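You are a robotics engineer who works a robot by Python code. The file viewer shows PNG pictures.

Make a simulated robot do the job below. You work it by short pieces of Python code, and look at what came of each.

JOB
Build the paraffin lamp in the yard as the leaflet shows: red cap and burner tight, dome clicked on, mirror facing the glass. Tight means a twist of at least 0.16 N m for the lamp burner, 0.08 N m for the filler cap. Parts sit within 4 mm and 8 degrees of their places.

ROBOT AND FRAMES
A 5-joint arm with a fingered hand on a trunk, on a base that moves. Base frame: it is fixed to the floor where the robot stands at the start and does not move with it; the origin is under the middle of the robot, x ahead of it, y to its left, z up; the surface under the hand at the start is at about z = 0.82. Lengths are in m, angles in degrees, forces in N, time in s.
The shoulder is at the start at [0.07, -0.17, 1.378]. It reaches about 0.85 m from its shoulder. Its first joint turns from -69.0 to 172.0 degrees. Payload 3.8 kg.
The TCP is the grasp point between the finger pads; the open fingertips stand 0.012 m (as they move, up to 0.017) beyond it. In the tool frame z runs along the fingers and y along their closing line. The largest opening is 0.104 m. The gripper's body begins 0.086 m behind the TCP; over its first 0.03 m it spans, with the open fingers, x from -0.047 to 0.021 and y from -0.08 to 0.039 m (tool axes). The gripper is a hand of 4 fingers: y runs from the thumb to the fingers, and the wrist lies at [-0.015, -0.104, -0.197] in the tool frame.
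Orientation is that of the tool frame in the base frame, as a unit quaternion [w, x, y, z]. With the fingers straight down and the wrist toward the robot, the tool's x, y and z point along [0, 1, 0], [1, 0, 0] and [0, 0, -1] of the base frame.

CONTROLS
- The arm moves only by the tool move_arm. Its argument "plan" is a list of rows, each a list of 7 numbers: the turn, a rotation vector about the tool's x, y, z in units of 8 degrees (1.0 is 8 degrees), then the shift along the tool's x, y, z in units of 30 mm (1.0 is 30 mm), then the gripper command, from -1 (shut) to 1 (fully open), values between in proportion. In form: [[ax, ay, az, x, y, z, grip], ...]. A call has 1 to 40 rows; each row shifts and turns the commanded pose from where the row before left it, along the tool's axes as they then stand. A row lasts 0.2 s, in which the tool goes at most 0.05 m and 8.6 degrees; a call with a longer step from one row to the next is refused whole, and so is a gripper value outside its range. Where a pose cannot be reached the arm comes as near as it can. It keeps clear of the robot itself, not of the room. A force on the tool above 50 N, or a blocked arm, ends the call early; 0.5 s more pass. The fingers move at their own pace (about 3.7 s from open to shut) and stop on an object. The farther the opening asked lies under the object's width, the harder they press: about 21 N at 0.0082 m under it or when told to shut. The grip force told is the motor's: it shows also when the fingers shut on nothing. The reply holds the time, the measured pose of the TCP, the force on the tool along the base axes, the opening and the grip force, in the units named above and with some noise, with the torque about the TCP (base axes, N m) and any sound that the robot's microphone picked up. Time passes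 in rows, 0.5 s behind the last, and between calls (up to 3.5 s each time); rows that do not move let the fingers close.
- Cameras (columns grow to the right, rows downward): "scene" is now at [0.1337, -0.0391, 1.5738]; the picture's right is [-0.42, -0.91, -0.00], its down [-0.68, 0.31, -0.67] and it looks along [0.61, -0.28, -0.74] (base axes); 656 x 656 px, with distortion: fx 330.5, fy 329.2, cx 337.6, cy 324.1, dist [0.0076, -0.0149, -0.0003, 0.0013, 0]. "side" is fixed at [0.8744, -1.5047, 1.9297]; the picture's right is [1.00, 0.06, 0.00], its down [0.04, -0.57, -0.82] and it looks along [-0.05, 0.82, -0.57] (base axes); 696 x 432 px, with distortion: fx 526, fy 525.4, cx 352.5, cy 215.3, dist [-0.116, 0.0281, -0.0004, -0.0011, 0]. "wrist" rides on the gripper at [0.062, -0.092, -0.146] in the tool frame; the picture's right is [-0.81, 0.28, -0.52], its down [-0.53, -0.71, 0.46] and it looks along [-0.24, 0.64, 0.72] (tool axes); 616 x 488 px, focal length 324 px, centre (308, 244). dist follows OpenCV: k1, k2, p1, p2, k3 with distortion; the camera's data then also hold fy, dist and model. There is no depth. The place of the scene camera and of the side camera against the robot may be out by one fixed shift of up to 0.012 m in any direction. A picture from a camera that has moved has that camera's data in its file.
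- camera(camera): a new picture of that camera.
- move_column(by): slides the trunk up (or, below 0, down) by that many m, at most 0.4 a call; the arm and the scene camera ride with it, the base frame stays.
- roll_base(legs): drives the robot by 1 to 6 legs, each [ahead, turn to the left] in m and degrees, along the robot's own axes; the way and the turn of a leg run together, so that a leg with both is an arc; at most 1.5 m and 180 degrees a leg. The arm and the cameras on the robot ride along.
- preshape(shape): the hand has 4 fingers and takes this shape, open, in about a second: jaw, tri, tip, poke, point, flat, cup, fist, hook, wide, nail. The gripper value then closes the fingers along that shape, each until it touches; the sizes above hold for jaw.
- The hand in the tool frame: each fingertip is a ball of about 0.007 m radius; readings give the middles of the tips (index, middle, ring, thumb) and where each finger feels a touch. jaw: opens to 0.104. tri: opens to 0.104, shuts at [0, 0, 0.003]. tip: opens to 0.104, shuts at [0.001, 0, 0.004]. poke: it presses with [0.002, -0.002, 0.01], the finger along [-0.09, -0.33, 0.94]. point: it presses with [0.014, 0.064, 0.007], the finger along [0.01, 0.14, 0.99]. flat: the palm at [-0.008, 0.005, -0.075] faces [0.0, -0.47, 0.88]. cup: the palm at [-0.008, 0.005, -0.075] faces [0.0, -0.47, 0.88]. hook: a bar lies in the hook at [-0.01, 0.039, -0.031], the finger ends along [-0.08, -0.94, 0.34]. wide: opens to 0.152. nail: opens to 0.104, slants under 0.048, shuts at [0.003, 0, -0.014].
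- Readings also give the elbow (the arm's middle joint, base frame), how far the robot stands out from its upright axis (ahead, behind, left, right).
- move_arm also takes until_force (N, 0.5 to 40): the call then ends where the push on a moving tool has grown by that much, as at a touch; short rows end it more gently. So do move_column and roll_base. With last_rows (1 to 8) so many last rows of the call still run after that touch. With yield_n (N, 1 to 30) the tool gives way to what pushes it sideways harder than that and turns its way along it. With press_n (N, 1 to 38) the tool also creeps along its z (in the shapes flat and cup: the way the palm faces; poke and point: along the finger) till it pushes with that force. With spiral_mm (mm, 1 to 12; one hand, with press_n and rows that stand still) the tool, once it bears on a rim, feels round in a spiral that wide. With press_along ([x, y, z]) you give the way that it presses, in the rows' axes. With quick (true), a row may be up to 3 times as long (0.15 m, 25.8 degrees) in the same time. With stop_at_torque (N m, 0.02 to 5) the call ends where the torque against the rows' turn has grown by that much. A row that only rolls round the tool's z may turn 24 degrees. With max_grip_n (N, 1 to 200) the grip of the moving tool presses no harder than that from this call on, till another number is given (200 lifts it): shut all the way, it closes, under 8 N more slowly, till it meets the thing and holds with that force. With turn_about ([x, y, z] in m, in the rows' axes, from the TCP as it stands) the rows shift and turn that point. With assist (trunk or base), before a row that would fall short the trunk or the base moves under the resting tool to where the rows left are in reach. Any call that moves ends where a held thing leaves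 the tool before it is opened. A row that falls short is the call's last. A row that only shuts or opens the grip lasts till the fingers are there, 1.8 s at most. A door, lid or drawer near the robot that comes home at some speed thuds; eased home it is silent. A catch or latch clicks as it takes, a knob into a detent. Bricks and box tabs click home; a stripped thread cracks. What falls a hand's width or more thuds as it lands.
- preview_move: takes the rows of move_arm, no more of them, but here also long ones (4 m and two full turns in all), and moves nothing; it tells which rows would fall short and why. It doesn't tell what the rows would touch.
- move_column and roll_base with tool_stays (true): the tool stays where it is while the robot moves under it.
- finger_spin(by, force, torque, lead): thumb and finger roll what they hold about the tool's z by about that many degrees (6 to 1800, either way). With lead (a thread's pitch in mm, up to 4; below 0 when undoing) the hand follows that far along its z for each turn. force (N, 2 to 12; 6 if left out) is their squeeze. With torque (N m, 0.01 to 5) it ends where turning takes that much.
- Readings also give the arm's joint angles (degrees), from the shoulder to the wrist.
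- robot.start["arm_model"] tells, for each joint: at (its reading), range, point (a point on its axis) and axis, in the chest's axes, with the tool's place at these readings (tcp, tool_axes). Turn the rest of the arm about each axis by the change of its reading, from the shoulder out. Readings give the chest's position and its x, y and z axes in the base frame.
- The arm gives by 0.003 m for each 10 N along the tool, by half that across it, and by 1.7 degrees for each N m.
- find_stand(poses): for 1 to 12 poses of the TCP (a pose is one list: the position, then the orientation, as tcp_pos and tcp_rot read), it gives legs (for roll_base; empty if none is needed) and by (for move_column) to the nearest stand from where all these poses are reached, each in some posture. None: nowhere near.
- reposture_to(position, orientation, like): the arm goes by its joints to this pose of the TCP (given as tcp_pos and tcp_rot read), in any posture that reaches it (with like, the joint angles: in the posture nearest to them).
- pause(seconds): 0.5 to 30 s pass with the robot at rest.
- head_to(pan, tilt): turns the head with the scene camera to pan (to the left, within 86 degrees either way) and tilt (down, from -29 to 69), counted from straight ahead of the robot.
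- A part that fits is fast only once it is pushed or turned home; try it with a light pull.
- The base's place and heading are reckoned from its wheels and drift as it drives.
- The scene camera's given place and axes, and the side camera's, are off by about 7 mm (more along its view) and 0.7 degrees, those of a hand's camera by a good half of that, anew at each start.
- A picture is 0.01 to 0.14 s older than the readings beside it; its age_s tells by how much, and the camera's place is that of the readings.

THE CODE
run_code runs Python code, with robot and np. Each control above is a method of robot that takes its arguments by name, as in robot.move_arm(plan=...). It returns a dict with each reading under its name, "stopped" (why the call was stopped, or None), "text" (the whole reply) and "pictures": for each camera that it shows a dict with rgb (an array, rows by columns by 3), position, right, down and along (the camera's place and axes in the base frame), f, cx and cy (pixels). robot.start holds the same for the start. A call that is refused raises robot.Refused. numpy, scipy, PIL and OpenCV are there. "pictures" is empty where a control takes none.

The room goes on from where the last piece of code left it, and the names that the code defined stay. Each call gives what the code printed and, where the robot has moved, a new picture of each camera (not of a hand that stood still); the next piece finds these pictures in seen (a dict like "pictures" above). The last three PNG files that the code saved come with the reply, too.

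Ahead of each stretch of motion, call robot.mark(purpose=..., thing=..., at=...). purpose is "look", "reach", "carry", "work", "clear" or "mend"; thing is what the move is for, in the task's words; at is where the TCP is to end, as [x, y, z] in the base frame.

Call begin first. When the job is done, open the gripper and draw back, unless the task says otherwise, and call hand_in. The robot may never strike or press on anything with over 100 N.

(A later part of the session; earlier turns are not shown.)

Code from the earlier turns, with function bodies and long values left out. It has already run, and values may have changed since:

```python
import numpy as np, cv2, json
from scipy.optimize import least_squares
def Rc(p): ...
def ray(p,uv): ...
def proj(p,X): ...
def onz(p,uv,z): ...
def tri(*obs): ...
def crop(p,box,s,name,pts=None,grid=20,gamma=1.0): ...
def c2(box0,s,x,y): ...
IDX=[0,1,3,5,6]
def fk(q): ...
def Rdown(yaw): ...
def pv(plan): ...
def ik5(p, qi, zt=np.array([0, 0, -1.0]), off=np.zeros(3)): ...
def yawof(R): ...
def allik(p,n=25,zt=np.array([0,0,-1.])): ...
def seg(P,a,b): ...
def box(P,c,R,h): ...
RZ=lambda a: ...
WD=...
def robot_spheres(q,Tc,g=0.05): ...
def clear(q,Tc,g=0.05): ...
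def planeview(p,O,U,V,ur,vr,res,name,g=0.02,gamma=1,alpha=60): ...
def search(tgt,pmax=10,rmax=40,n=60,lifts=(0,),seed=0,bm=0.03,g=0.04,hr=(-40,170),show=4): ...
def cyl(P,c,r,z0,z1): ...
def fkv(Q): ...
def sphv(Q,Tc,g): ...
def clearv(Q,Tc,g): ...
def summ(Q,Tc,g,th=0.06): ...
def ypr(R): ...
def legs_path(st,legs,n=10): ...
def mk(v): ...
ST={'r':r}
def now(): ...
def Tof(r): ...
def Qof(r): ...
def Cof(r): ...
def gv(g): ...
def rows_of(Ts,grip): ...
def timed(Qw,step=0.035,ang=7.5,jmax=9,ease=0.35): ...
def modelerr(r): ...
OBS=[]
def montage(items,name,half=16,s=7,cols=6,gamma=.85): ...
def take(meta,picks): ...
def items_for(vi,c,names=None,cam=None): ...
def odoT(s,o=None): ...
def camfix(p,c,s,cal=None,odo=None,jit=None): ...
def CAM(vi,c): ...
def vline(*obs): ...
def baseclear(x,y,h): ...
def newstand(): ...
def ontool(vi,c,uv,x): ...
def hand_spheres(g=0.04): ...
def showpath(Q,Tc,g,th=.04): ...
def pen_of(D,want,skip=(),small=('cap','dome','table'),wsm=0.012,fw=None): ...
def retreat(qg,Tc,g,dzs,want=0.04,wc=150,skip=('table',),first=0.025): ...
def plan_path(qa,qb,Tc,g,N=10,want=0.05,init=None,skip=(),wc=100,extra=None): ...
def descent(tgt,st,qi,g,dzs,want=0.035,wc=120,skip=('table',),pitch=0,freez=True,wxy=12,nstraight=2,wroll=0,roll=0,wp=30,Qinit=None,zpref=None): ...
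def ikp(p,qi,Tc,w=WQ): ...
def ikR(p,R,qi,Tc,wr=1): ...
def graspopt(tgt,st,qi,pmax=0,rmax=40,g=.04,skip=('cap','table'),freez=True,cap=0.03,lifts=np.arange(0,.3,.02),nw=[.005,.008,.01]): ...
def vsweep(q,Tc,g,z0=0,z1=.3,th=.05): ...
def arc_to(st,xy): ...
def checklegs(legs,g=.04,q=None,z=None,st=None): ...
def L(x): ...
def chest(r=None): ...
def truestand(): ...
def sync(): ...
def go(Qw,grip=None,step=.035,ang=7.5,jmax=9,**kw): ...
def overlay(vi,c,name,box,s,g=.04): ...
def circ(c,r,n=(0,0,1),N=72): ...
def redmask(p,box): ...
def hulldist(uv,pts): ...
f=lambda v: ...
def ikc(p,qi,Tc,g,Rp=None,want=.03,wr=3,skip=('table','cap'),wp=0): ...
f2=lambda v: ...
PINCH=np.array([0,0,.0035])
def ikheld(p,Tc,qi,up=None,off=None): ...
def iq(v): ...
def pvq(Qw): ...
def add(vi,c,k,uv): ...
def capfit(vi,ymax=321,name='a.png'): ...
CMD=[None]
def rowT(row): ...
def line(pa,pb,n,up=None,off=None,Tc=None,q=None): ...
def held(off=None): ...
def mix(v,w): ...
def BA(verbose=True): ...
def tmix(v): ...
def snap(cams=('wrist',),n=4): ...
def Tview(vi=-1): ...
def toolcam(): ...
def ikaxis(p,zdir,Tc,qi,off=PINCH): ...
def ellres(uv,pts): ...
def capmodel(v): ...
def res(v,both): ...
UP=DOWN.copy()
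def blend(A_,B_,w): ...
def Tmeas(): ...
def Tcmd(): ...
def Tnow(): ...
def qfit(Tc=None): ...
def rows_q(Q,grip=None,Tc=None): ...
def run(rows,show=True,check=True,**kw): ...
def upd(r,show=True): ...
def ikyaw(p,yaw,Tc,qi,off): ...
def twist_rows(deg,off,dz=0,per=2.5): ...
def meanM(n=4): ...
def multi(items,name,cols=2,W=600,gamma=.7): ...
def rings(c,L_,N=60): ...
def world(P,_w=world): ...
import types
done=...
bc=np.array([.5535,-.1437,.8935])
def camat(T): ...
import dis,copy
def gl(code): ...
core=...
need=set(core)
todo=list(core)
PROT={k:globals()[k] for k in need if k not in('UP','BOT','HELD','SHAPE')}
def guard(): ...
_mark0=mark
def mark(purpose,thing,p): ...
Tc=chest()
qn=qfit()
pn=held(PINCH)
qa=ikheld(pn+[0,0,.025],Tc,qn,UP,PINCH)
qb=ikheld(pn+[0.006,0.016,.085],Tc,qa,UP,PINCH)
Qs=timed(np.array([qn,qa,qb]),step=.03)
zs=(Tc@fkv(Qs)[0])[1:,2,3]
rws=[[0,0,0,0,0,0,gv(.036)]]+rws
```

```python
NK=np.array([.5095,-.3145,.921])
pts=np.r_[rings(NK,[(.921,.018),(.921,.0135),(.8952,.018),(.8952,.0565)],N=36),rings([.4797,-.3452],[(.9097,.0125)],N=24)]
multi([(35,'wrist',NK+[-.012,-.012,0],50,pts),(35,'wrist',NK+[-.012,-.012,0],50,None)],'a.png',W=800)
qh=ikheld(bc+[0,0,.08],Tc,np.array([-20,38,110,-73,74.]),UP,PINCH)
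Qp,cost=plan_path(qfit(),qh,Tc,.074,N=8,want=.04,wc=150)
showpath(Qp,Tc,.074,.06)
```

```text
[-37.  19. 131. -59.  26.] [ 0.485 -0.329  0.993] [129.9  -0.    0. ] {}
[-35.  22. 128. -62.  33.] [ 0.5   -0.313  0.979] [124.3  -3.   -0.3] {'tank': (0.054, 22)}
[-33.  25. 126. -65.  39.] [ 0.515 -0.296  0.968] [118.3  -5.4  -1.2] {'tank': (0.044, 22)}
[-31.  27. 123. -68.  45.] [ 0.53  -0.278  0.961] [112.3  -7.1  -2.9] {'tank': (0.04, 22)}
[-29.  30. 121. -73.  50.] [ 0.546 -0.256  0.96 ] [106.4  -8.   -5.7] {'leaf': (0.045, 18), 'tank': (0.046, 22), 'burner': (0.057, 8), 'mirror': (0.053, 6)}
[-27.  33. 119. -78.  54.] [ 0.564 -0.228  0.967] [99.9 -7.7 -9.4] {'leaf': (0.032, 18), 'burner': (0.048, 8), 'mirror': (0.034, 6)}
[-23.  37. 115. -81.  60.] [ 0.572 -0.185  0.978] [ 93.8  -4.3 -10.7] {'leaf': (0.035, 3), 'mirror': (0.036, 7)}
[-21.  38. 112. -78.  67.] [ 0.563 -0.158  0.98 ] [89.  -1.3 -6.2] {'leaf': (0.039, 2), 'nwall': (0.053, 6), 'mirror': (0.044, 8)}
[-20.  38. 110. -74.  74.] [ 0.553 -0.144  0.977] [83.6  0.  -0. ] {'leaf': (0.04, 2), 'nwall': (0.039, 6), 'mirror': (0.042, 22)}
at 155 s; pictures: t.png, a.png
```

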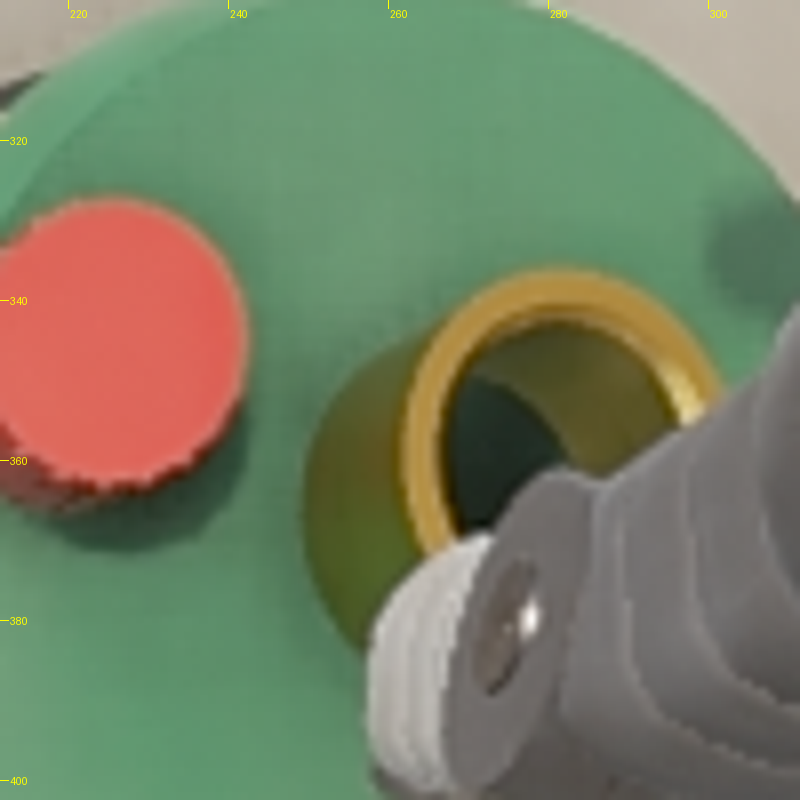

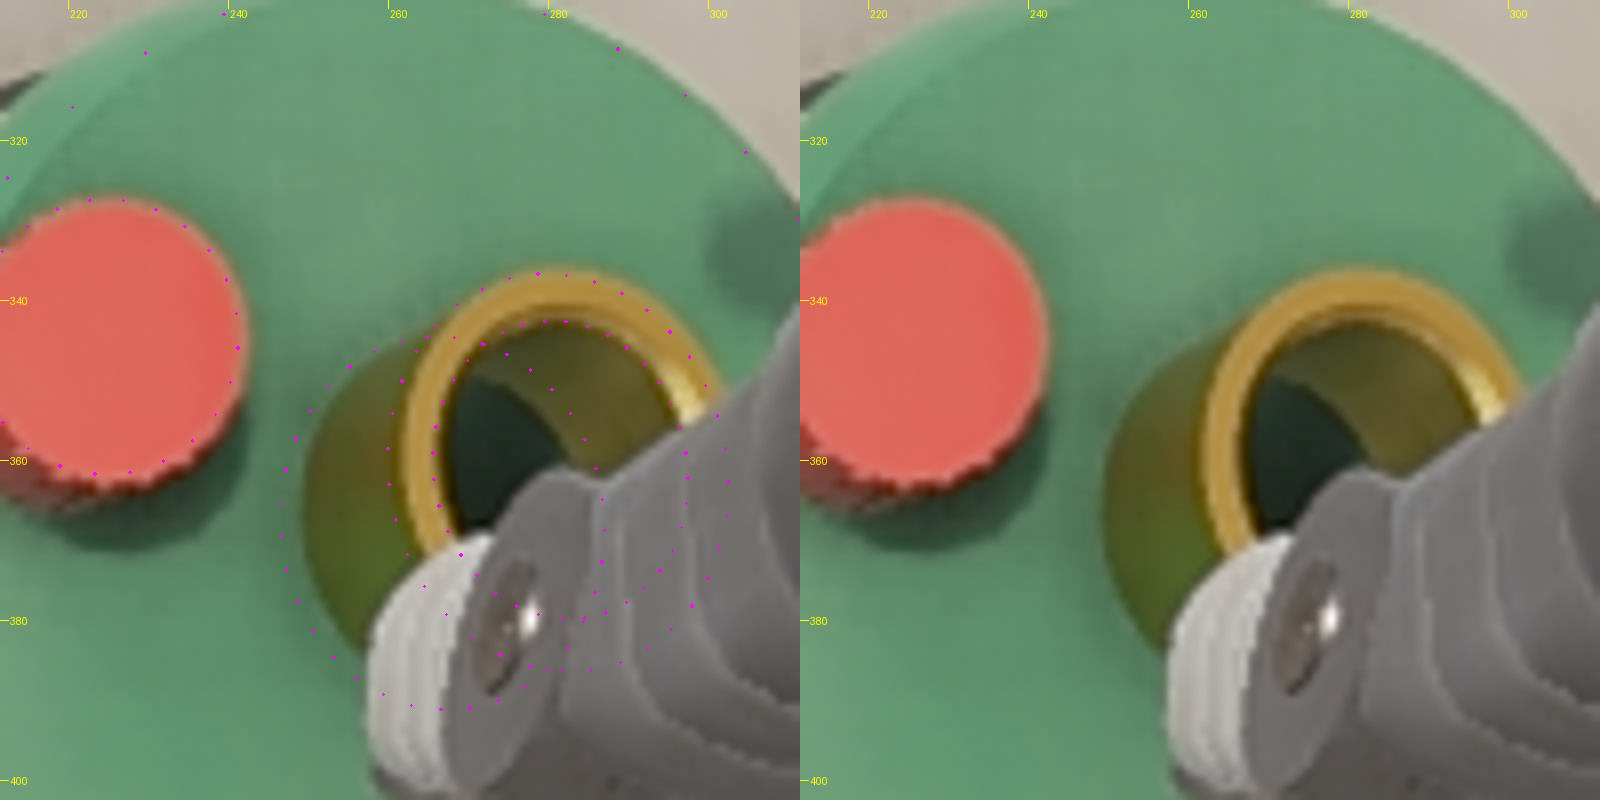

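```python
pc=CAM(35,'wrist'); NK=onz(pc,proj(pc,NK)[0]+[1.6,-.5],.921); print(NK)
WD['tank']=NK[:2].copy()
mark('reach','lamp burner',bc+[0,0,.0035])
print(summ(timed(Qp),Tc,.074,.05))
r=go(Qp[1:],gv(.074))
snap(('scene','wrist'),n=6)
bp=rings(bc,[(.9025,.029),(.884,.029),(.898,.009)],N=30)
multi([(36,'wrist',bc,70,bp),(36,'scene',bc,40,bp),(36,'wrist',bc,70,None),(36,'scene',NK,50,None)],'a.png',W=700)
```

```text
[ 0.5098 -0.3131  0.921 ]
{'leaf': (0.032, 6, 18), 'nwall': (0.039, 10, 6), 'tank': (0.041, 4, 22), 'burner': (0.05, 5, 8), 'mirror': (0.03, 6, 7)}
{'stopped': None, 't': 157.1, 'wrist_force': [-0.2, 0.2, -0.7], 'ft_torque': [0.01, -0.01, 0.02], 'finger_gap': 0.0751, 'gripper_force': 0.0, 'fingertips': [[-0.0001, 0.0441, 0.0041], [-0.0083, -0.0043, -0.0471], [-0.0244, -0.0073, -0.0558], [0.0, -0.045, 0.0033]], 'joint angles': [-19.4, 37.9, 0.0, 109.4, 0.0, -73.6, 74.3], "joints allow a turn about the tool's z of": [0.0, 0.0]}
   map tcp [ 0.5525 -0.1414  0.9758] [83.5  0.1  0.2] err [-1.   2.4 -1.4]
view 36
at 157 s; pictures: scene, wrist, side, t.png, a.png
```

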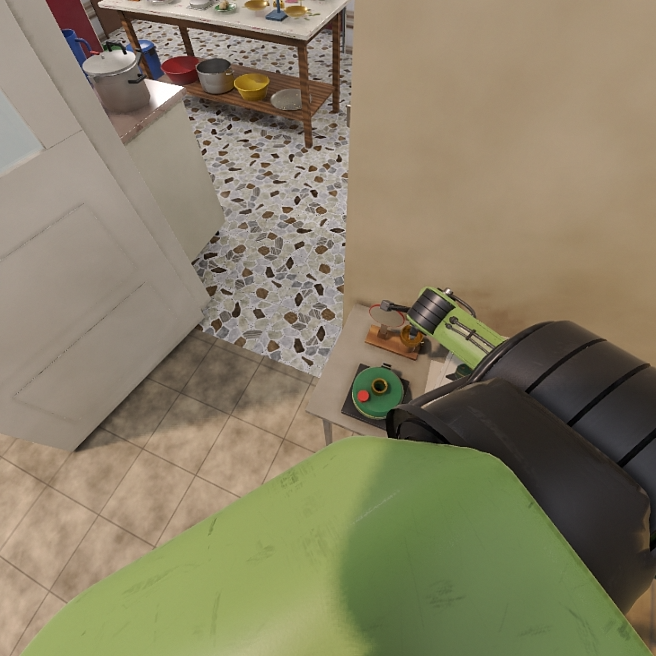

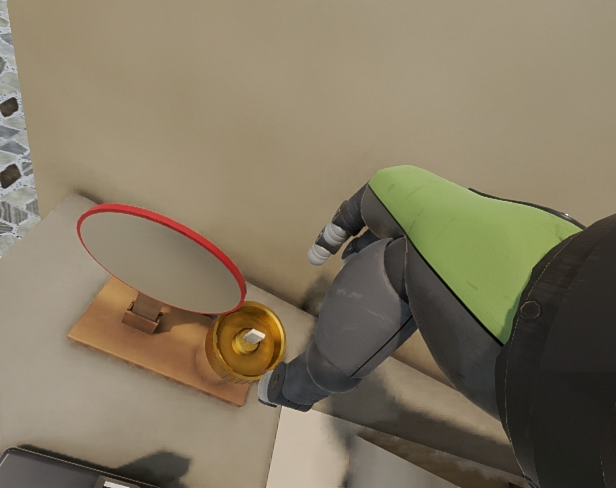

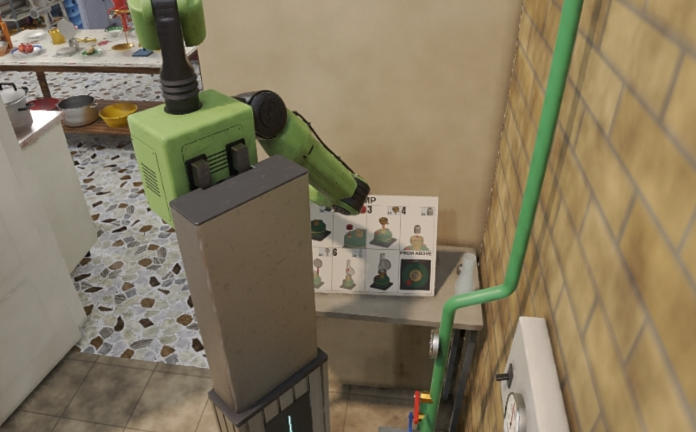

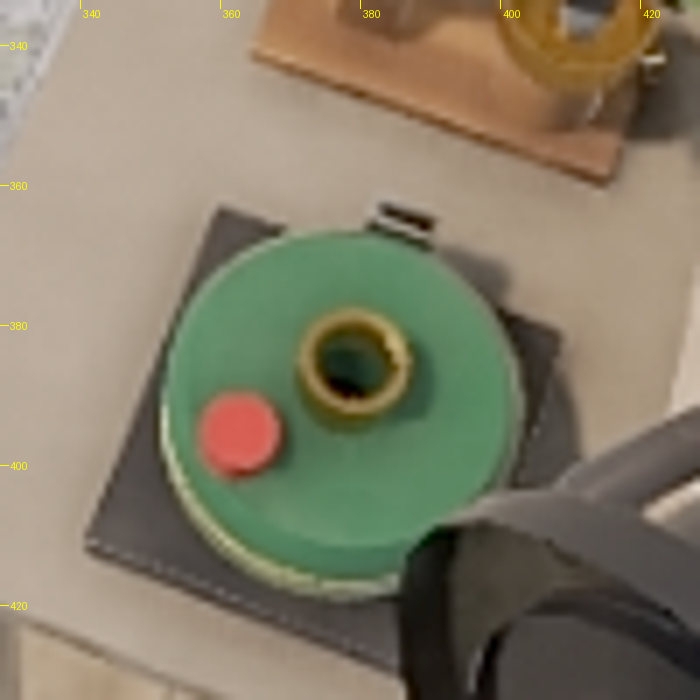

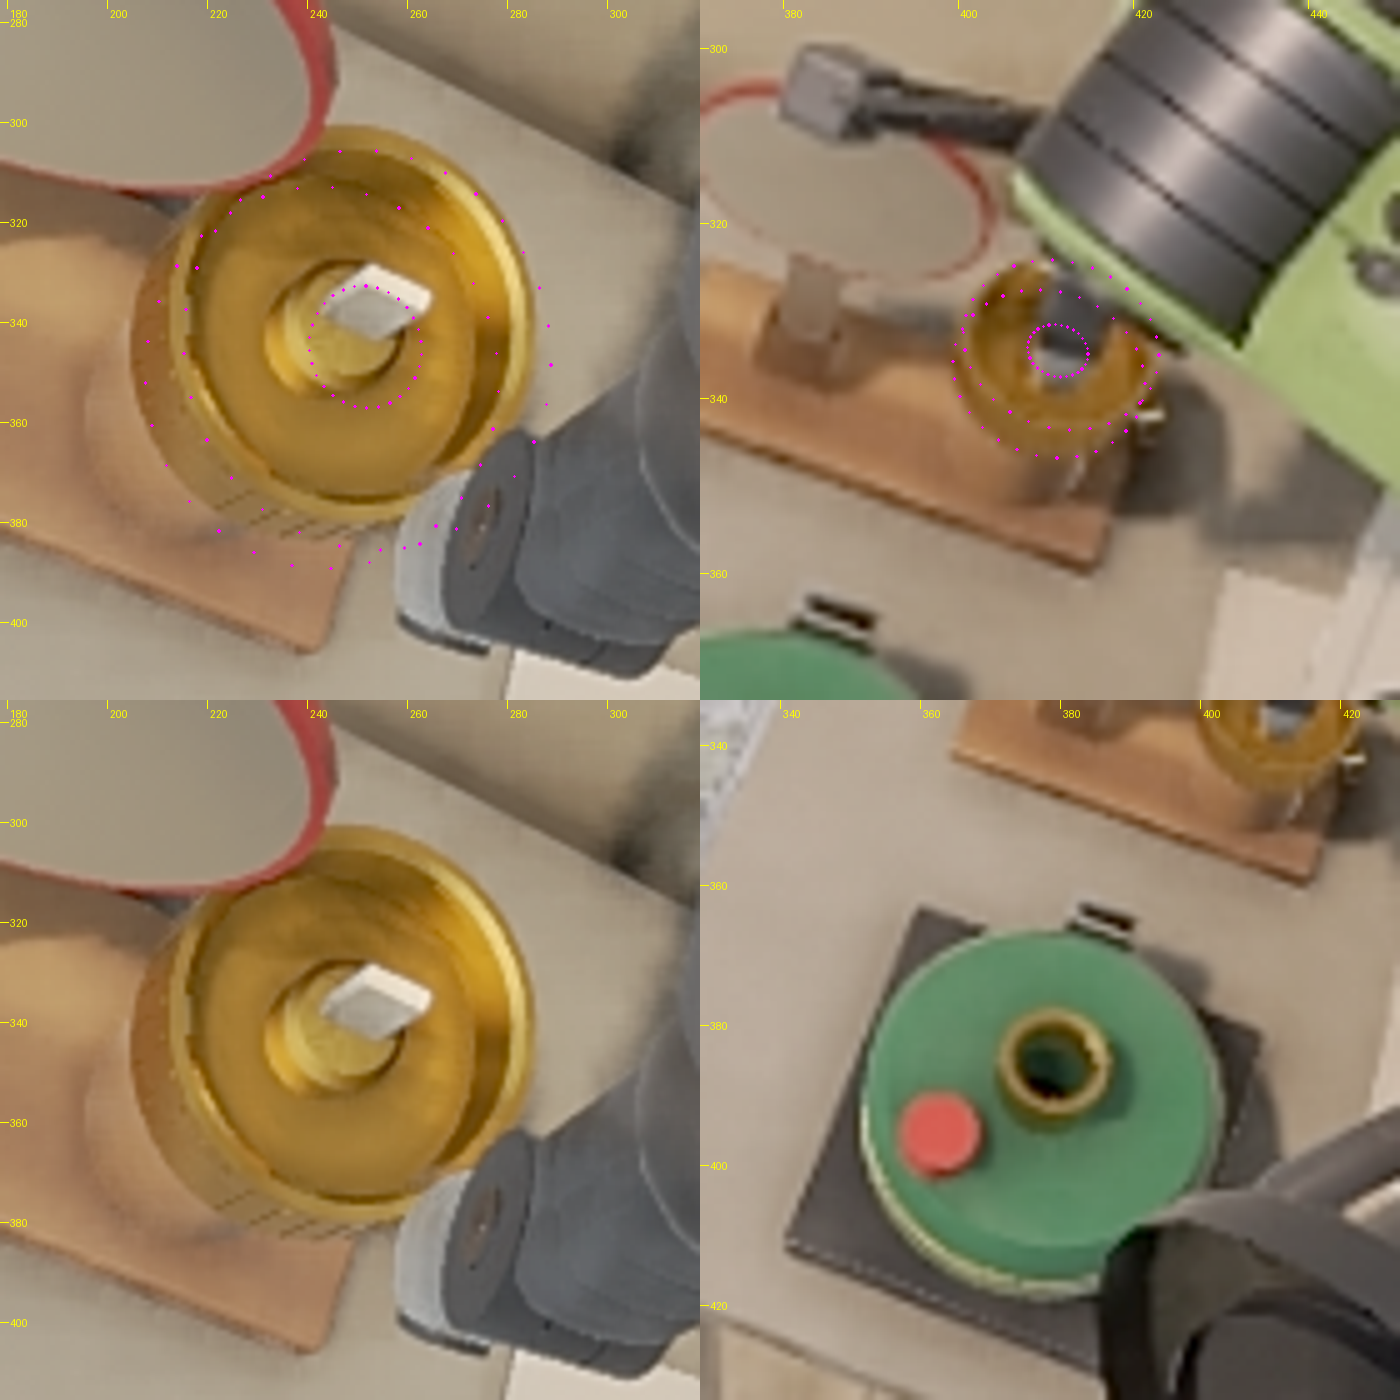

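```python
print([(o[0],o[1],o[3].round(1)) for o in OBS if o[2]=='wick'])
its=items_for(36,'wrist',['wick','leafbase'],CAM(36,'wrist'))+items_for(36,'scene',['leafbase','tableSW'],CAM(36,'scene'))+items_for(35,'wrist',['tableSW','leafbase'],CAM(35,'wrist'))+items_for(35,'scene',['wick','leafTL','tableSW'],CAM(35,'scene'))+items_for(34,'scene',['wick','leafTL','leafbase','tableSW'],CAM(34,'scene'))+items_for(34,'wrist',['tableSW'],CAM(34,'wrist'))
meta=montage(its,'a.png',half=16,s=9,cols=5)
```

```text
[(0, 'scene', array([299.9, 375.5])), (0, 'side', array([279.8, 226.2])), (0, 'wrist', array([ 27.5, 137.8])), (2, 'wrist', array([219.9, 356.9])), (2, 'scene', array([337.7, 413.8])), (5, 'scene', array([338.9, 441.9])), (8, 'scene', array([174.1, 362.1])), (13, 'scene', array([412.3, 331.5]))]
at 157 s; pictures: a.png
```

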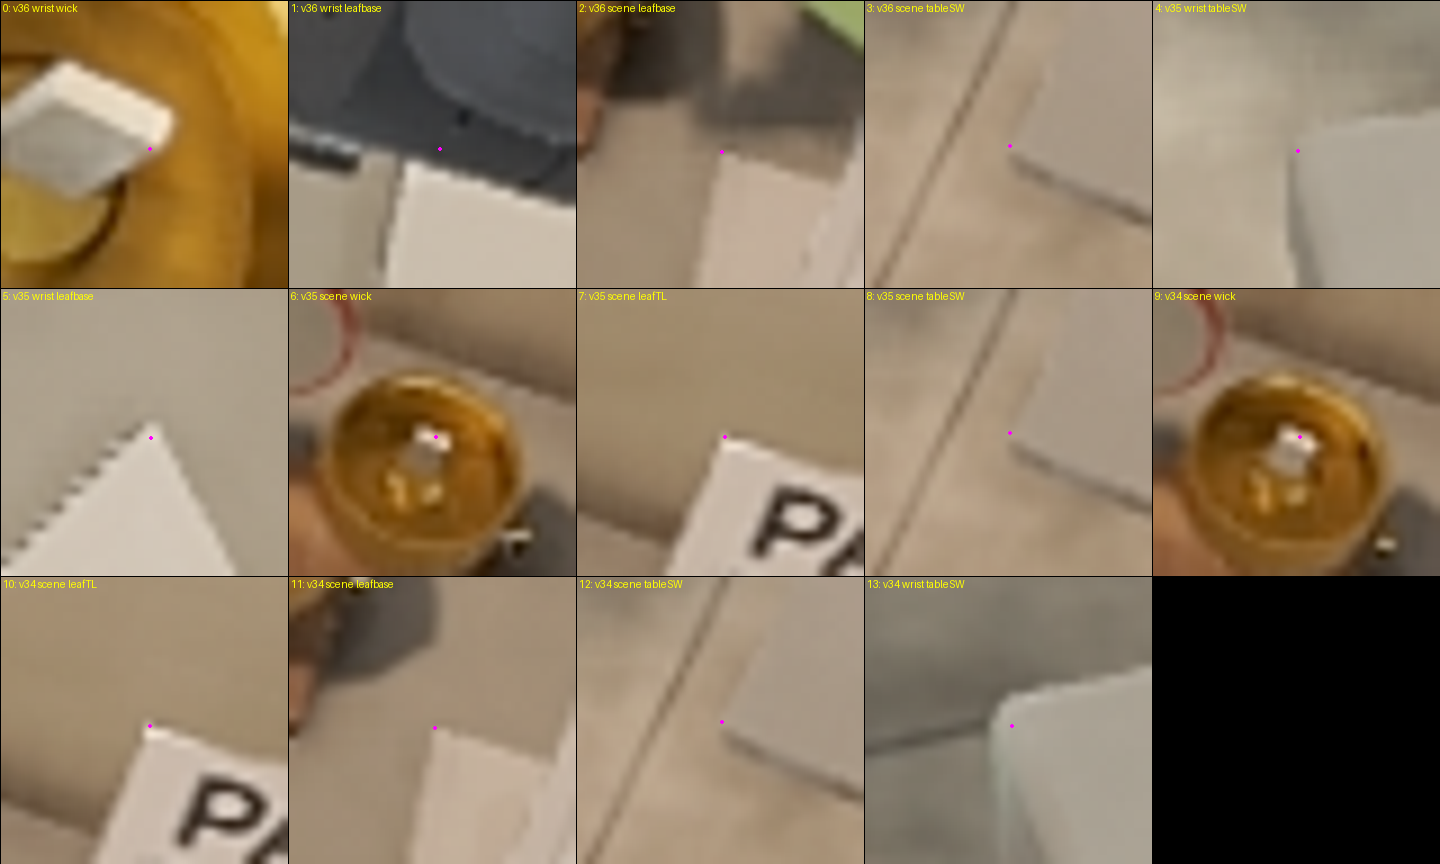

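```python
take(meta,{0:(113,101),2:(722,152),5:(152,423),6:(432,437),7:(725,436),9:(1297,437),10:(148,726),11:(435,728)})
BA(['wick','leafbase'])
pc=CAM(36,'wrist'); Tv=Tview(36)
bx=(179,276); sc=5
edge=np.array([(212.2,335),(285.3,340),(246,300.7),(253,380.2)])
P_=np.array([onz(pc,np.array([179+x/5-.5,276+y/5-.5]),.9025) for x,y in [(340,126),(400,135),(460,168),(510,232),(533,300),(534,350),(518,420),(410,516),(360,522),(300,510),(240,470),(192,402),(170,330),(175,260),(200,205)]])
def cfit(P_):
    s=least_squares(lambda x:np.hypot(*(P_[:,:2]-x[:2]).T)-x[2],np.r_[P_[:,:2].mean(0),.02]); return s.x,(s.fun*1000).round(1)
cf,rs=cfit(P_); print(cf,rs)
print('wick',onz(pc,OBS[[o[:3] for o in OBS].index((36,'wrist','wick'))][3],.917))
# tool pose consistent with that camera
def Tfromcam(p):
    c=toolcam(); R=Rc(p).T@Rc(c); T=np.eye(4); T[:3,:3]=R; T[:3,3]=p['position']-R@c['position']; return T
Tv=Tfromcam(pc); print(Tv[:3,3],ypr(Tv),'pinch',Tv[:3,3]+Tv[:3,:3]@PINCH, 'fk',(chest()@fk(Qof(ST['r'])))[:3,3],ypr(chest()@fk(Qof(ST['r']))))
```

```text
wrist [ 3.6 -1.1 -6.7] [ 0.33 -0.    0.28] +- [0.6 0.6 0.7] [0.06 0.06 0.06]
odo 3 [-19.6  -0.8] 1.59 +- [1.8 0.9 2.8]
wick [ 0.554  -0.1444  0.9167] [0.8 0.7 0.9]
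leafbase [ 0.6275 -0.1587  0.8227] [0.9 0.7 1.2]
cost 117.7 rms 0.43 []
[ 0.5545 -0.1442  0.0289] [ 0.   0.1  0.1 -0.2 -0.1 -0.3  0.2  0.3  0.2  0.1 -0.3 -0.5 -0.   0.2  0.1]
wick [ 0.5538 -0.1445  0.917 ]
[ 0.5557 -0.145   0.9759] [83.3  0.1  0.2] pinch [ 0.5557 -0.145   0.9724] fk [ 0.5549 -0.1442  0.9762] [83.3  0.1  0.2]
at 157 s; pictures: none, as the robot has not moved
```

```python
bc=np.array([.5545,-.1442,.8935]); WD['burner']=bc[:2].copy()
mark('reach','lamp burner',bc+[0,0,.0035])
r=upd(robot.move_column(by=-.079)); CMD[0]=None
print(Tnow()[:3,3],ypr(Tnow()))
snap(('scene','wrist'),n=6)
bp=rings(bc,[(.9025,.029),(.884,.029),(.898,.009)],N=30)
multi([(37,'wrist',bc,90,bp),(37,'wrist',bc,90,None)],'a.png',W=800)
```

```text
{'stopped': None, 't': 158.5, 'wrist_force': [0.6, -0.4, 1.1], 'ft_torque': [0.0, -0.01, -0.02], 'finger_gap': 0.0751, 'gripper_force': 0.0, 'fingertips': [[-0.0001, 0.0441, 0.0041], [-0.0083, -0.0043, -0.0471], [-0.0244, -0.0073, -0.0558], [0.0, -0.045, 0.0033]], 'joint angles': [-19.5, 38.0, 0.0, 109.6, 0.0, -73.7, 74.4]}
[ 0.5561 -0.1454  0.8969] [83.3  0.1  0.1]
view 37
at 159 s; pictures: scene, wrist, side, t.png, a.png
```

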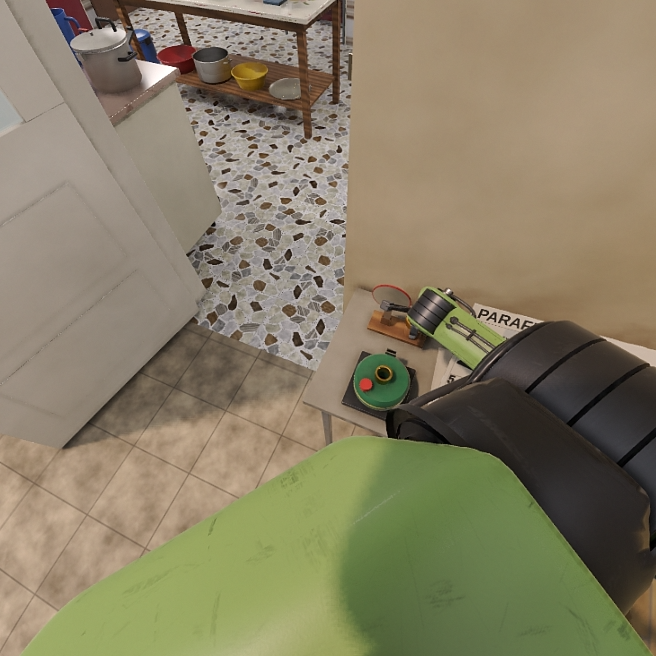

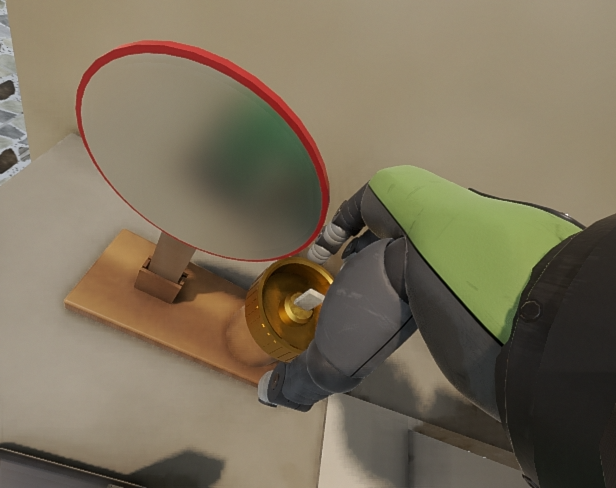

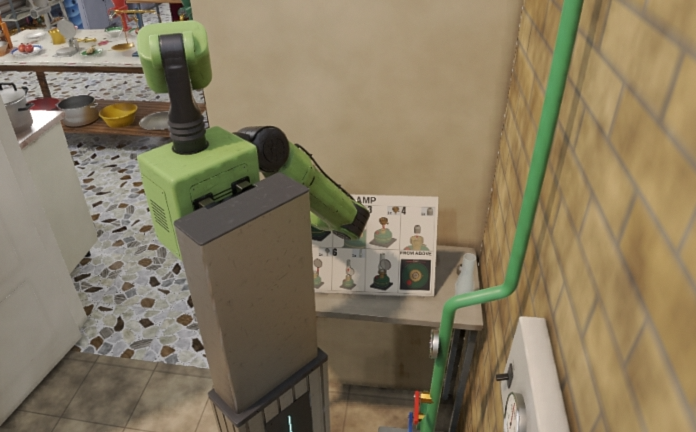

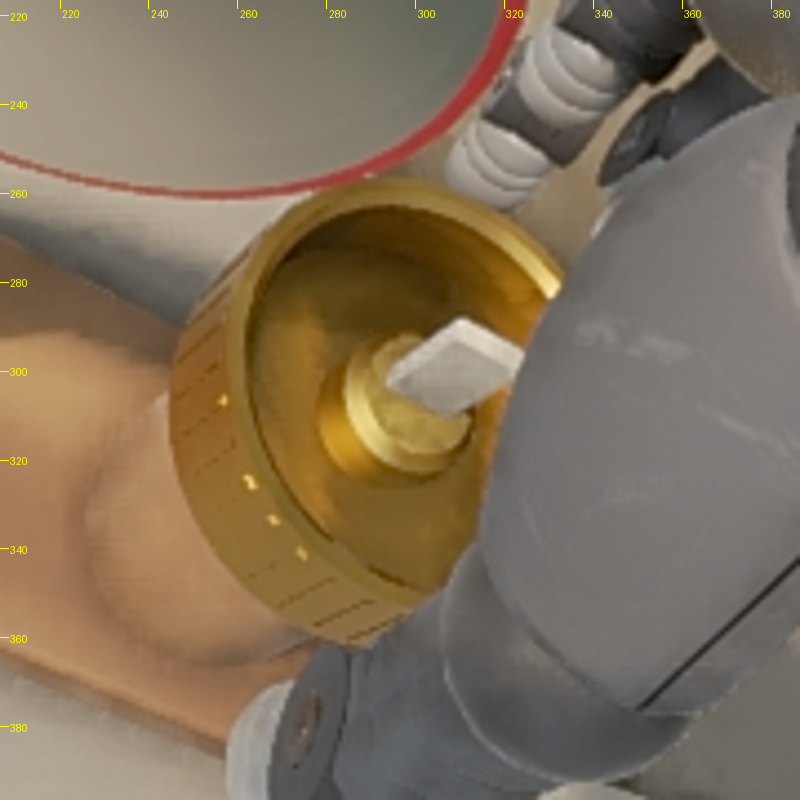

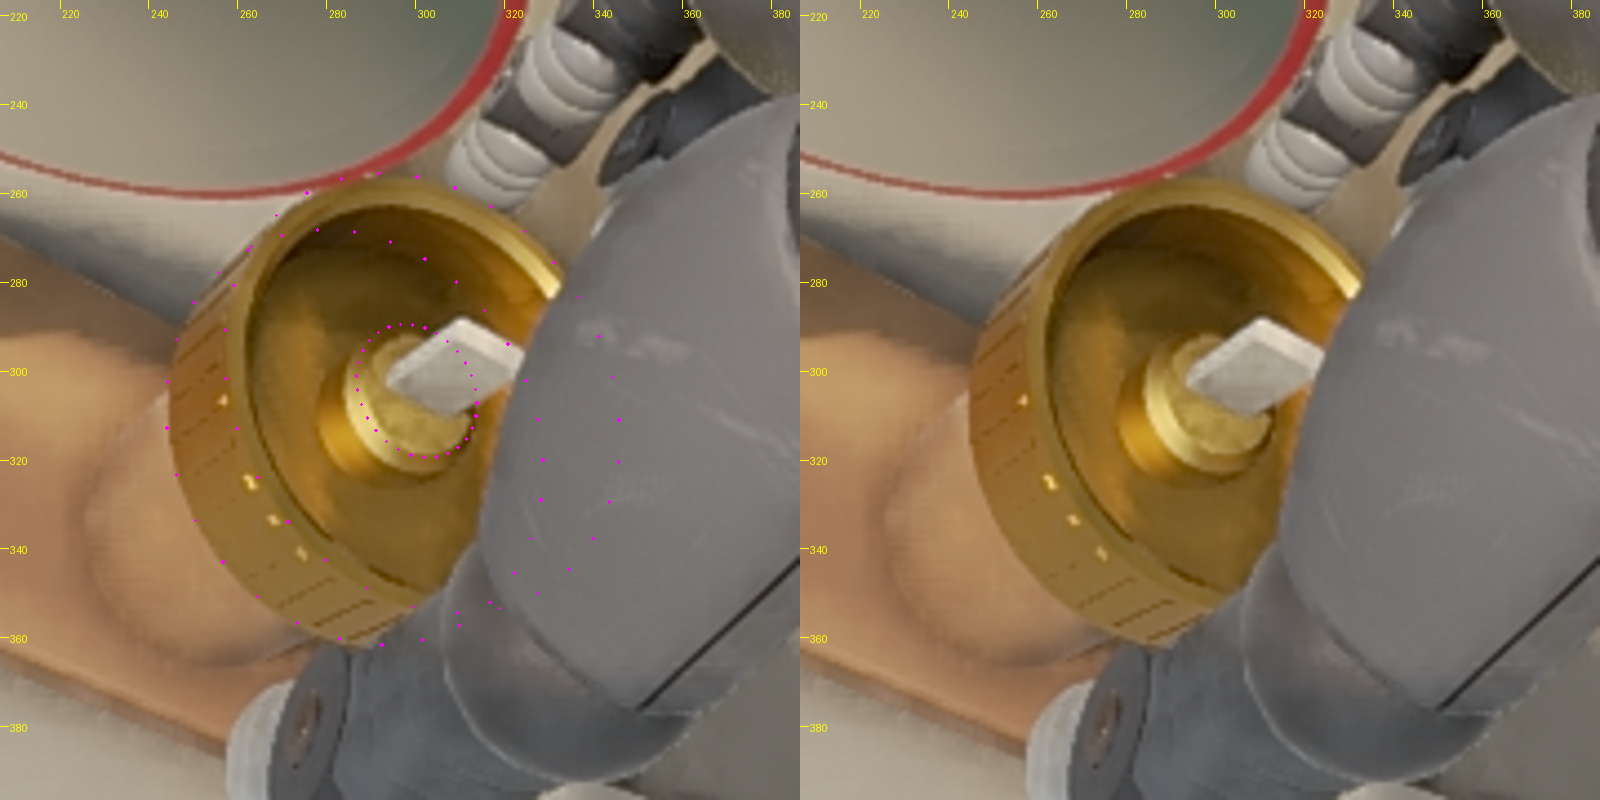

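```python
p36=CAM(36,'wrist');p37=CAM(37,'wrist')
uv0=np.round(proj(p37,bc)[0]).astype(int)-90; s_=800/180
e37=np.array([(400,179),(450,191),(500,217),(545,262),(340,183),(290,208),(252,255),(232,320),(232,380),(255,470),(300,540),(360,587),(405,605)])/s_+uv0-.5
e36=np.array([(340,126),(400,135),(460,168),(510,232),(533,300),(534,350),(518,420),(410,516),(360,522),(300,510),(240,470),(192,402),(170,330),(175,260),(200,205)])/5+[179,276]-.5
def rres(x):
    o=[]
    for p_,e_ in((p36,e36),(p37,e37)):
        P_=np.array([onz(p_,u,x[2]) for u in e_]); o.append(np.hypot(*(P_[:,:2]-x[:2]).T)-x[3])
    return np.concatenate(o)*1000
s1=least_squares(rres,[*bc[:2],.9025,.029],x_scale=.001); print(s1.x,s1.fun.round(1))
Tv=Tfromcam(p37); print('in tool',Tv[:3,:3].T@(s1.x[:3]-Tv[:3,3]))
P_=np.array([onz(p37,u,.9025) for u in e37]); cf,_=cfit(P_); print(cf,Tv[:3,:3].T@(np.r_[cf[:2],.9025]-Tv[:3,3]))
crop(p37,(60,20,350,320),4,'a.png'); crop(p36,(60,190,270,350),6,'b.png')
```

```text
[ 0.5552 -0.1436  0.9007  0.029 ] [ 0.3  0.3  0.3 -0.1 -0.1 -0.3  0.1  0.3  0.2  0.1 -0.2 -0.3  0.2  0.5  0.4 -0.  -0.   0.1 -0.6  0.1  0.  -0.3 -0.5 -0.7 -0.1  0.3  0.2  0. ]
in tool [ 0.001   0.0017 -0.0039]
[ 0.5546 -0.1447  0.0286] [ 0.0016  0.0005 -0.0056]
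at 159 s; pictures: a.png, b.png
```

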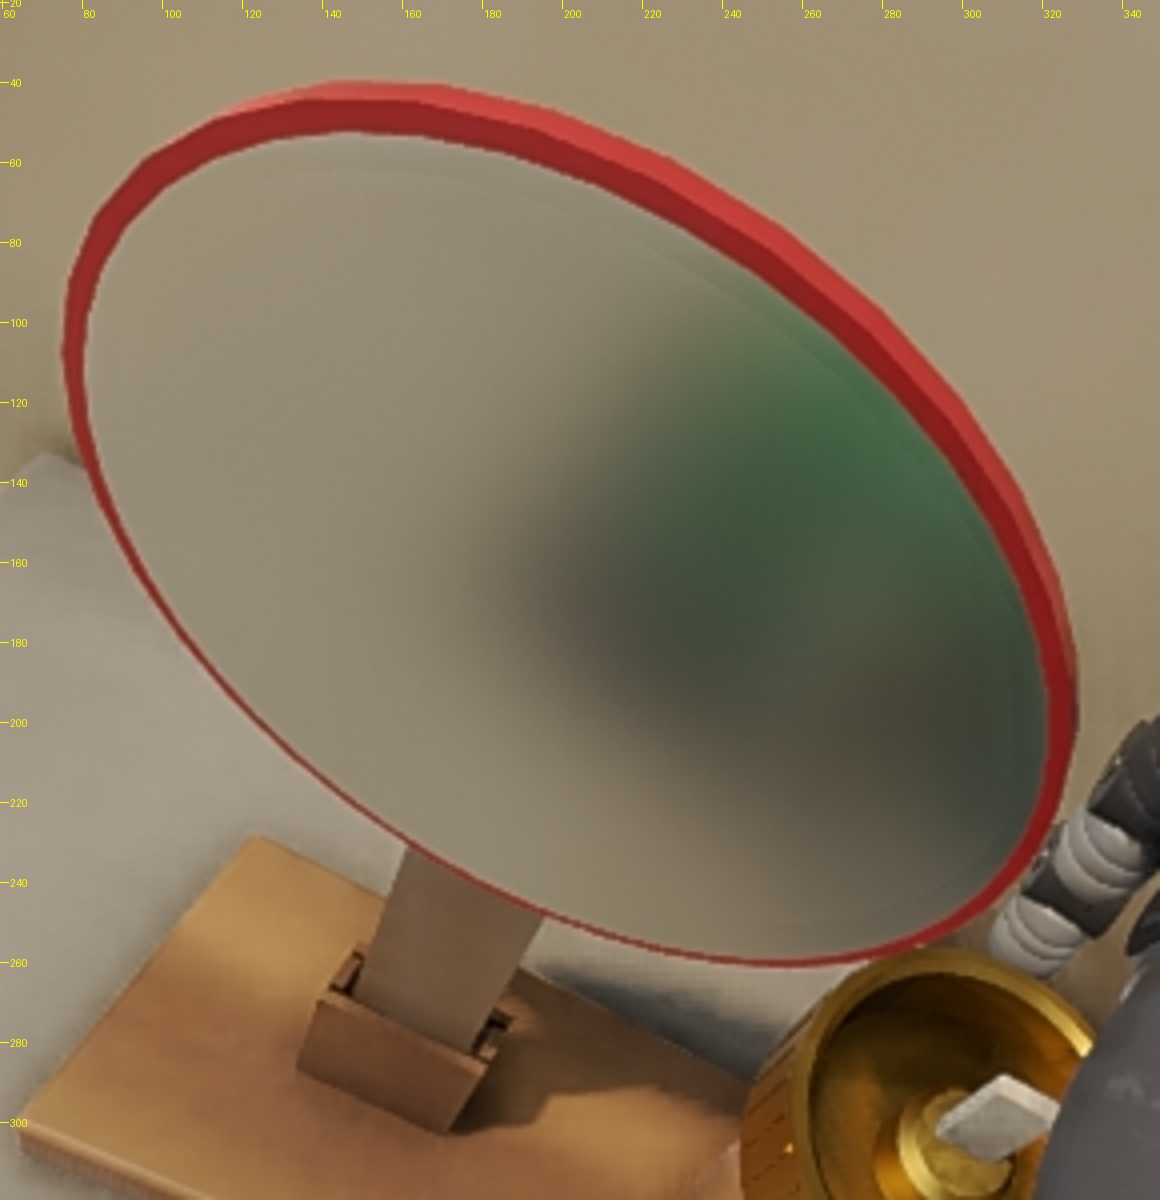

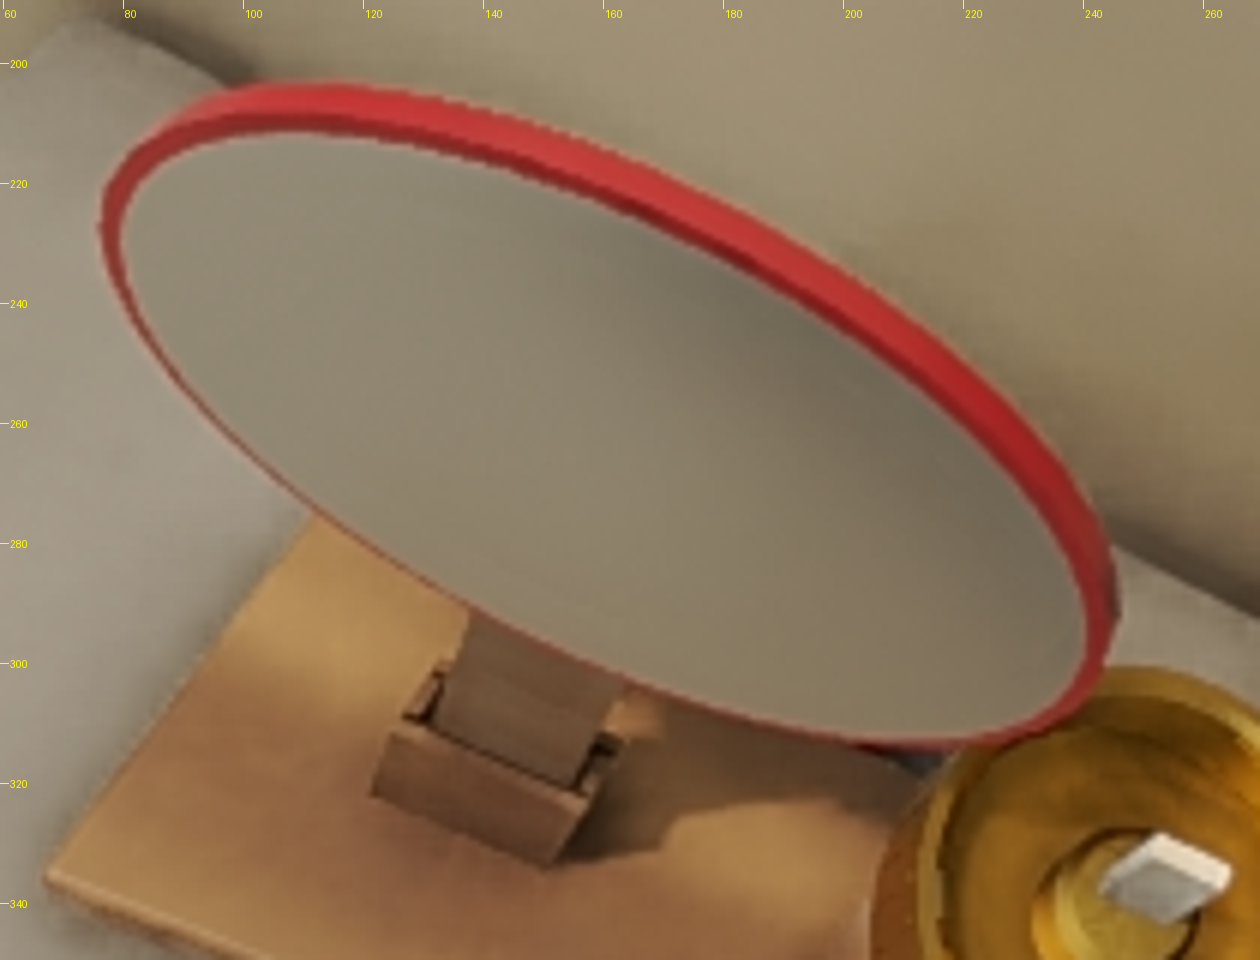

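```python
from scipy import ndimage as ndi
def redness(p):
    a=np.asarray(p['rgb']).astype(float); return (a[...,0]-a[...,1])/(a[...,0]+a[...,1]+1)
def inner_edge(p,c_uv,th=.3,n=72,rmax=170):
    R_=redness(p); out=[]
    for t in np.linspace(0,2*np.pi,n,endpoint=False):
        rr=np.arange(3,rmax,.1); uv=np.array(c_uv)+rr[:,None]*[np.cos(t),np.sin(t)]
        v=ndi.map_coordinates(R_,[uv[:,1],uv[:,0]],order=1); i=np.argmax(v>th)
        if v[i]>th: out.append(uv[i])
    return np.array(out)
m36=inner_edge(p36,(160,258),.24);m37=inner_edge(p37,(200,150),.3)
def onplane(p,uv,c,n):
    d=ray(p,uv); return p['position']+d*((c-p['position'])@n)/(d@n)
def nrm(yaw,tilt): return np.array([np.cos(np.radians(yaw))*np.cos(np.radians(tilt)),np.sin(np.radians(yaw))*np.cos(np.radians(tilt)),np.sin(np.radians(tilt))])
def mres(x,obs):
    n_=nrm(x[3],x[4]); return np.concatenate([[np.linalg.norm(onplane(p_,u,x[:3],n_)-x[:3])-x[5] for u in e_] for p_,e_ in obs])*1000
sm=least_squares(mres,[.477,-.145,.953,88,0,.043],args=([(p36,m36),(p37,m37)],),x_scale=[.001]*3+[1,1,.001],loss='soft_l1',f_scale=.3)
print(sm.x,np.median(np.abs(sm.fun)))
MC=sm.x[:3];MN=nrm(*sm.x[3:5])
for nm,p_,uv in [('right outer',p37,c2((60,20),4,1078,690)),('top outer front',p37,c2((60,20),4,600,160)),('stemL',p37,c2((60,20),4,408,848)),('stemR',p37,c2((60,20),4,545,917)),('stemLb',p37,c2((60,20),4,352,995)),('stemRb',p37,c2((60,20),4,472,1050))]:
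    P_=onplane(p_,uv,MC+MN*.001,MN); print(nm,P_,np.linalg.norm(P_-MC))
for a_,b_ in [((352,995),(428,722)),((472,1050),(572,787)),((297,1068),(370,795)),((445,1133),(547,866)),((20,1120),(45,874))]:
    print(tri((p37,c2((60,20),4,*a_)),(p36,c2((60,190),6,*b_))))
```

```text
[ 0.4793 -0.1486  0.9556 86.7106  0.7531  0.044 ] 0.16943729025629614
right outer [ 0.5166 -0.1501  0.984 ] 0.046947129409826135
top outer front [ 0.4677 -0.1475  0.9991] 0.045028298264002155
stemL [ 0.4715 -0.1465  0.9099] 0.04640825721322212
stemR [ 0.4886 -0.1475  0.9104] 0.04617472758892784
stemLb [ 0.4714 -0.146   0.867 ] 0.08898704287809439
stemRb [ 0.4892 -0.147   0.8679] 0.08828950402414179
(array([ 0.4698, -0.1386,  0.8511]), [array([-0.9, -0.3]), array([0.7, 0.2])])
(array([ 0.4892, -0.1421,  0.8574]), [array([-0.4, -0.2]), array([0.3, 0.1])])
(array([ 0.4665, -0.1421,  0.8255]), [array([-0.8, -0.2]), array([0.6, 0.1])])
(array([ 0.4918, -0.144 ,  0.8282]), [array([-0.8, -0.4]), array([0.6, 0.3])])
(array([ 0.4368, -0.1634,  0.8202]), [array([-0.7,  0.1]), array([ 0.5, -0.1])])
at 159 s; pictures: none, as the robot has not moved
```

```python
mark('reach','lamp burner',bc+[0,0,.0035])
r=run([[0,0,0,.0011/.03,.0018/.03,0,gv(.066)],[0,0,0,0,0,0,-1]],max_grip_n=10)
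snap(('wrist',),n=6)
Tc=chest(); pn=held(PINCH); qq=qfit(); Ql=[]
for d_ in [(0,0,.01),(0,0,.02),(.002,0,.03),(.005,0,.04),(.007,0,.048)]:
    qq=ikheld(pn+d_,Tc,qq,UP,PINCH); Ql.append(qq)
showpath(Ql,Tc,.058); print(vsweep(Ql[-1],Tc,.058,0,.08))
```

```text
{'stopped': None, 't': 160.4, 'wrist_force': [-0.1, 0.6, -0.8], 'ft_torque': [0.01, -0.01, 0.0], 'finger_gap': 0.0512, 'gripper_force': 10.0, 'fingertips': [[-0.001, 0.031, 0.0043], [-0.0089, -0.003, -0.052], [-0.0246, -0.0071, -0.0601], [-0.0005, -0.0365, 0.0029]], 'touch': [[-0.0002, 0.027, 0.0038], None, None, [-0.0006, -0.0307, 0.0036]], 'joint angles': [-19.1, 37.8, 0.0, 109.2, 0.0, -73.7, 74.0], "joints allow a turn about the tool's z of": [0.0, 0.0]}
   map tcp [ 0.5543 -0.1429  0.8969] [83.3  0.2  0.2] err [-0.8  0.6  0. ]
view 38
[-18.  38. 111. -78.  76.] [ 0.554 -0.143  0.907] [80.  0. -0.] {'leaf': (0.033, 1), 'burner': (-0.001, 22), 'mirror': (0.023, 4)}
[-17.  38. 112. -82.  78.] [ 0.554 -0.143  0.917] [76.6  0.  -0. ] {'leaf': (0.037, 1), 'burner': (0.006, 22), 'mirror': (0.029, 19)}
[-16.  38. 113. -87.  81.] [ 0.556 -0.143  0.927] [72.2  0.  -0. ] {'burner': (0.015, 22), 'mirror': (0.032, 22)}
[-15.  38. 114. -92.  85.] [ 0.559 -0.143  0.937] [66.8  0.   0. ] {'burner': (0.024, 22), 'mirror': (0.029, 22)}
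[-13.  38. 115. -97.  88.] [ 0.561 -0.143  0.945] [62.2  0.  -0. ] {'burner': (0.032, 22), 'mirror': (0.027, 22)}
{'leaf': (0.043, 3, 3), 'nwall': (0.043, 0, 6), 'burner': (0.032, 0, 22), 'mirror': (0.026, 1, 22)}
at 160 s; pictures: scene, wrist, side
```

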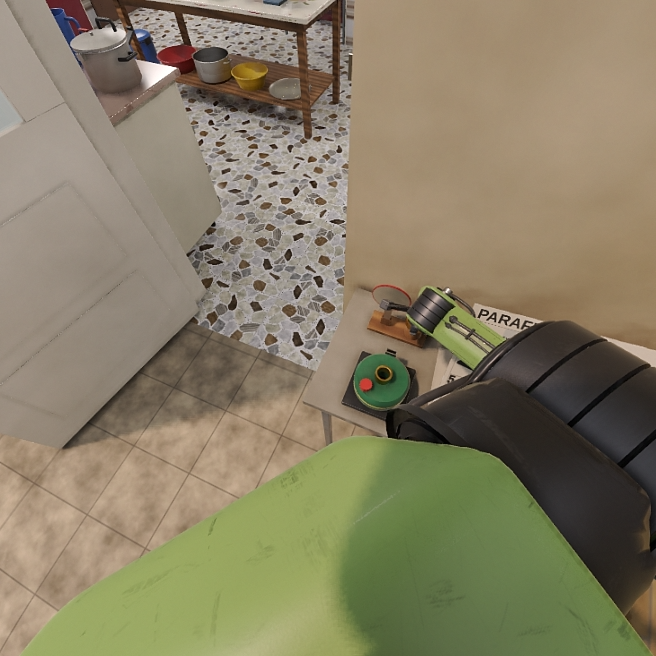

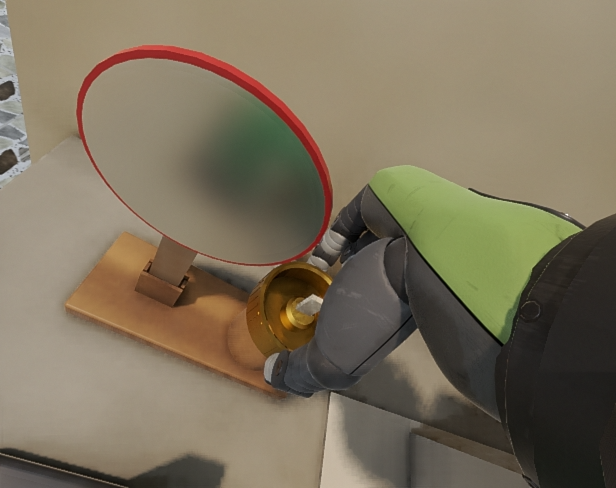

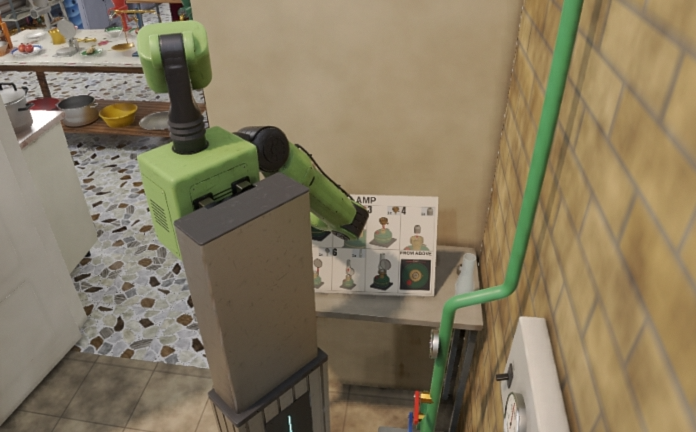

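```python
BCEN=np.array([-.0004,-.0018,.0037])
pn=held(BCEN); Tq=Tcmd(); pn=Tq[:3,3]+Tq[:3,:3]@BCEN; qq=qfit(); Ql=[qq]
for d_ in [(0,0,.006),(0,0,.013),(.0005,0,.021),(.0025,0,.03),(.005,0,.04),(.007,0,.048)]:
    qq=ikheld(pn+d_,Tc,qq,UP,BCEN); Ql.append(qq)
mark('carry','lamp burner',[.511,-.315,.95])
r=run(rows_q(np.array(Ql)),until_force=6)
snap(('scene','wrist'),n=6)
multi([(39,'wrist',bc+[0,0,.03],90,None)],'a.png',W=900,cols=1)
```

```text
{'stopped': None, 't': 162.8, 'wrist_force': [0.8, 0.6, -0.7], 'ft_torque': [-0.04, -0.02, 0.02], 'finger_gap': 0.0512, 'gripper_force': 10.1, 'fingertips': [[0.0007, 0.0309, 0.0039], [-0.0093, -0.0031, -0.0583], [-0.025, -0.005, -0.0649], [-0.0005, -0.0365, 0.0029]], 'touch': [[0.0014, 0.0267, 0.0041], None, None, [-0.0006, -0.0305, 0.0033]], 'joint angles': [-12.8, 38.0, 0.0, 114.6, 0.0, -97.3, 87.8], "joints allow a turn about the tool's z of": [0.0, 0.0]}
   map tcp [ 0.5621 -0.1435  0.9451] [61.7 -0.1 -0.2] err [-0.5 -0.1  0.2]
view 39
at 163 s; pictures: scene, wrist, side, t.png, a.png
```

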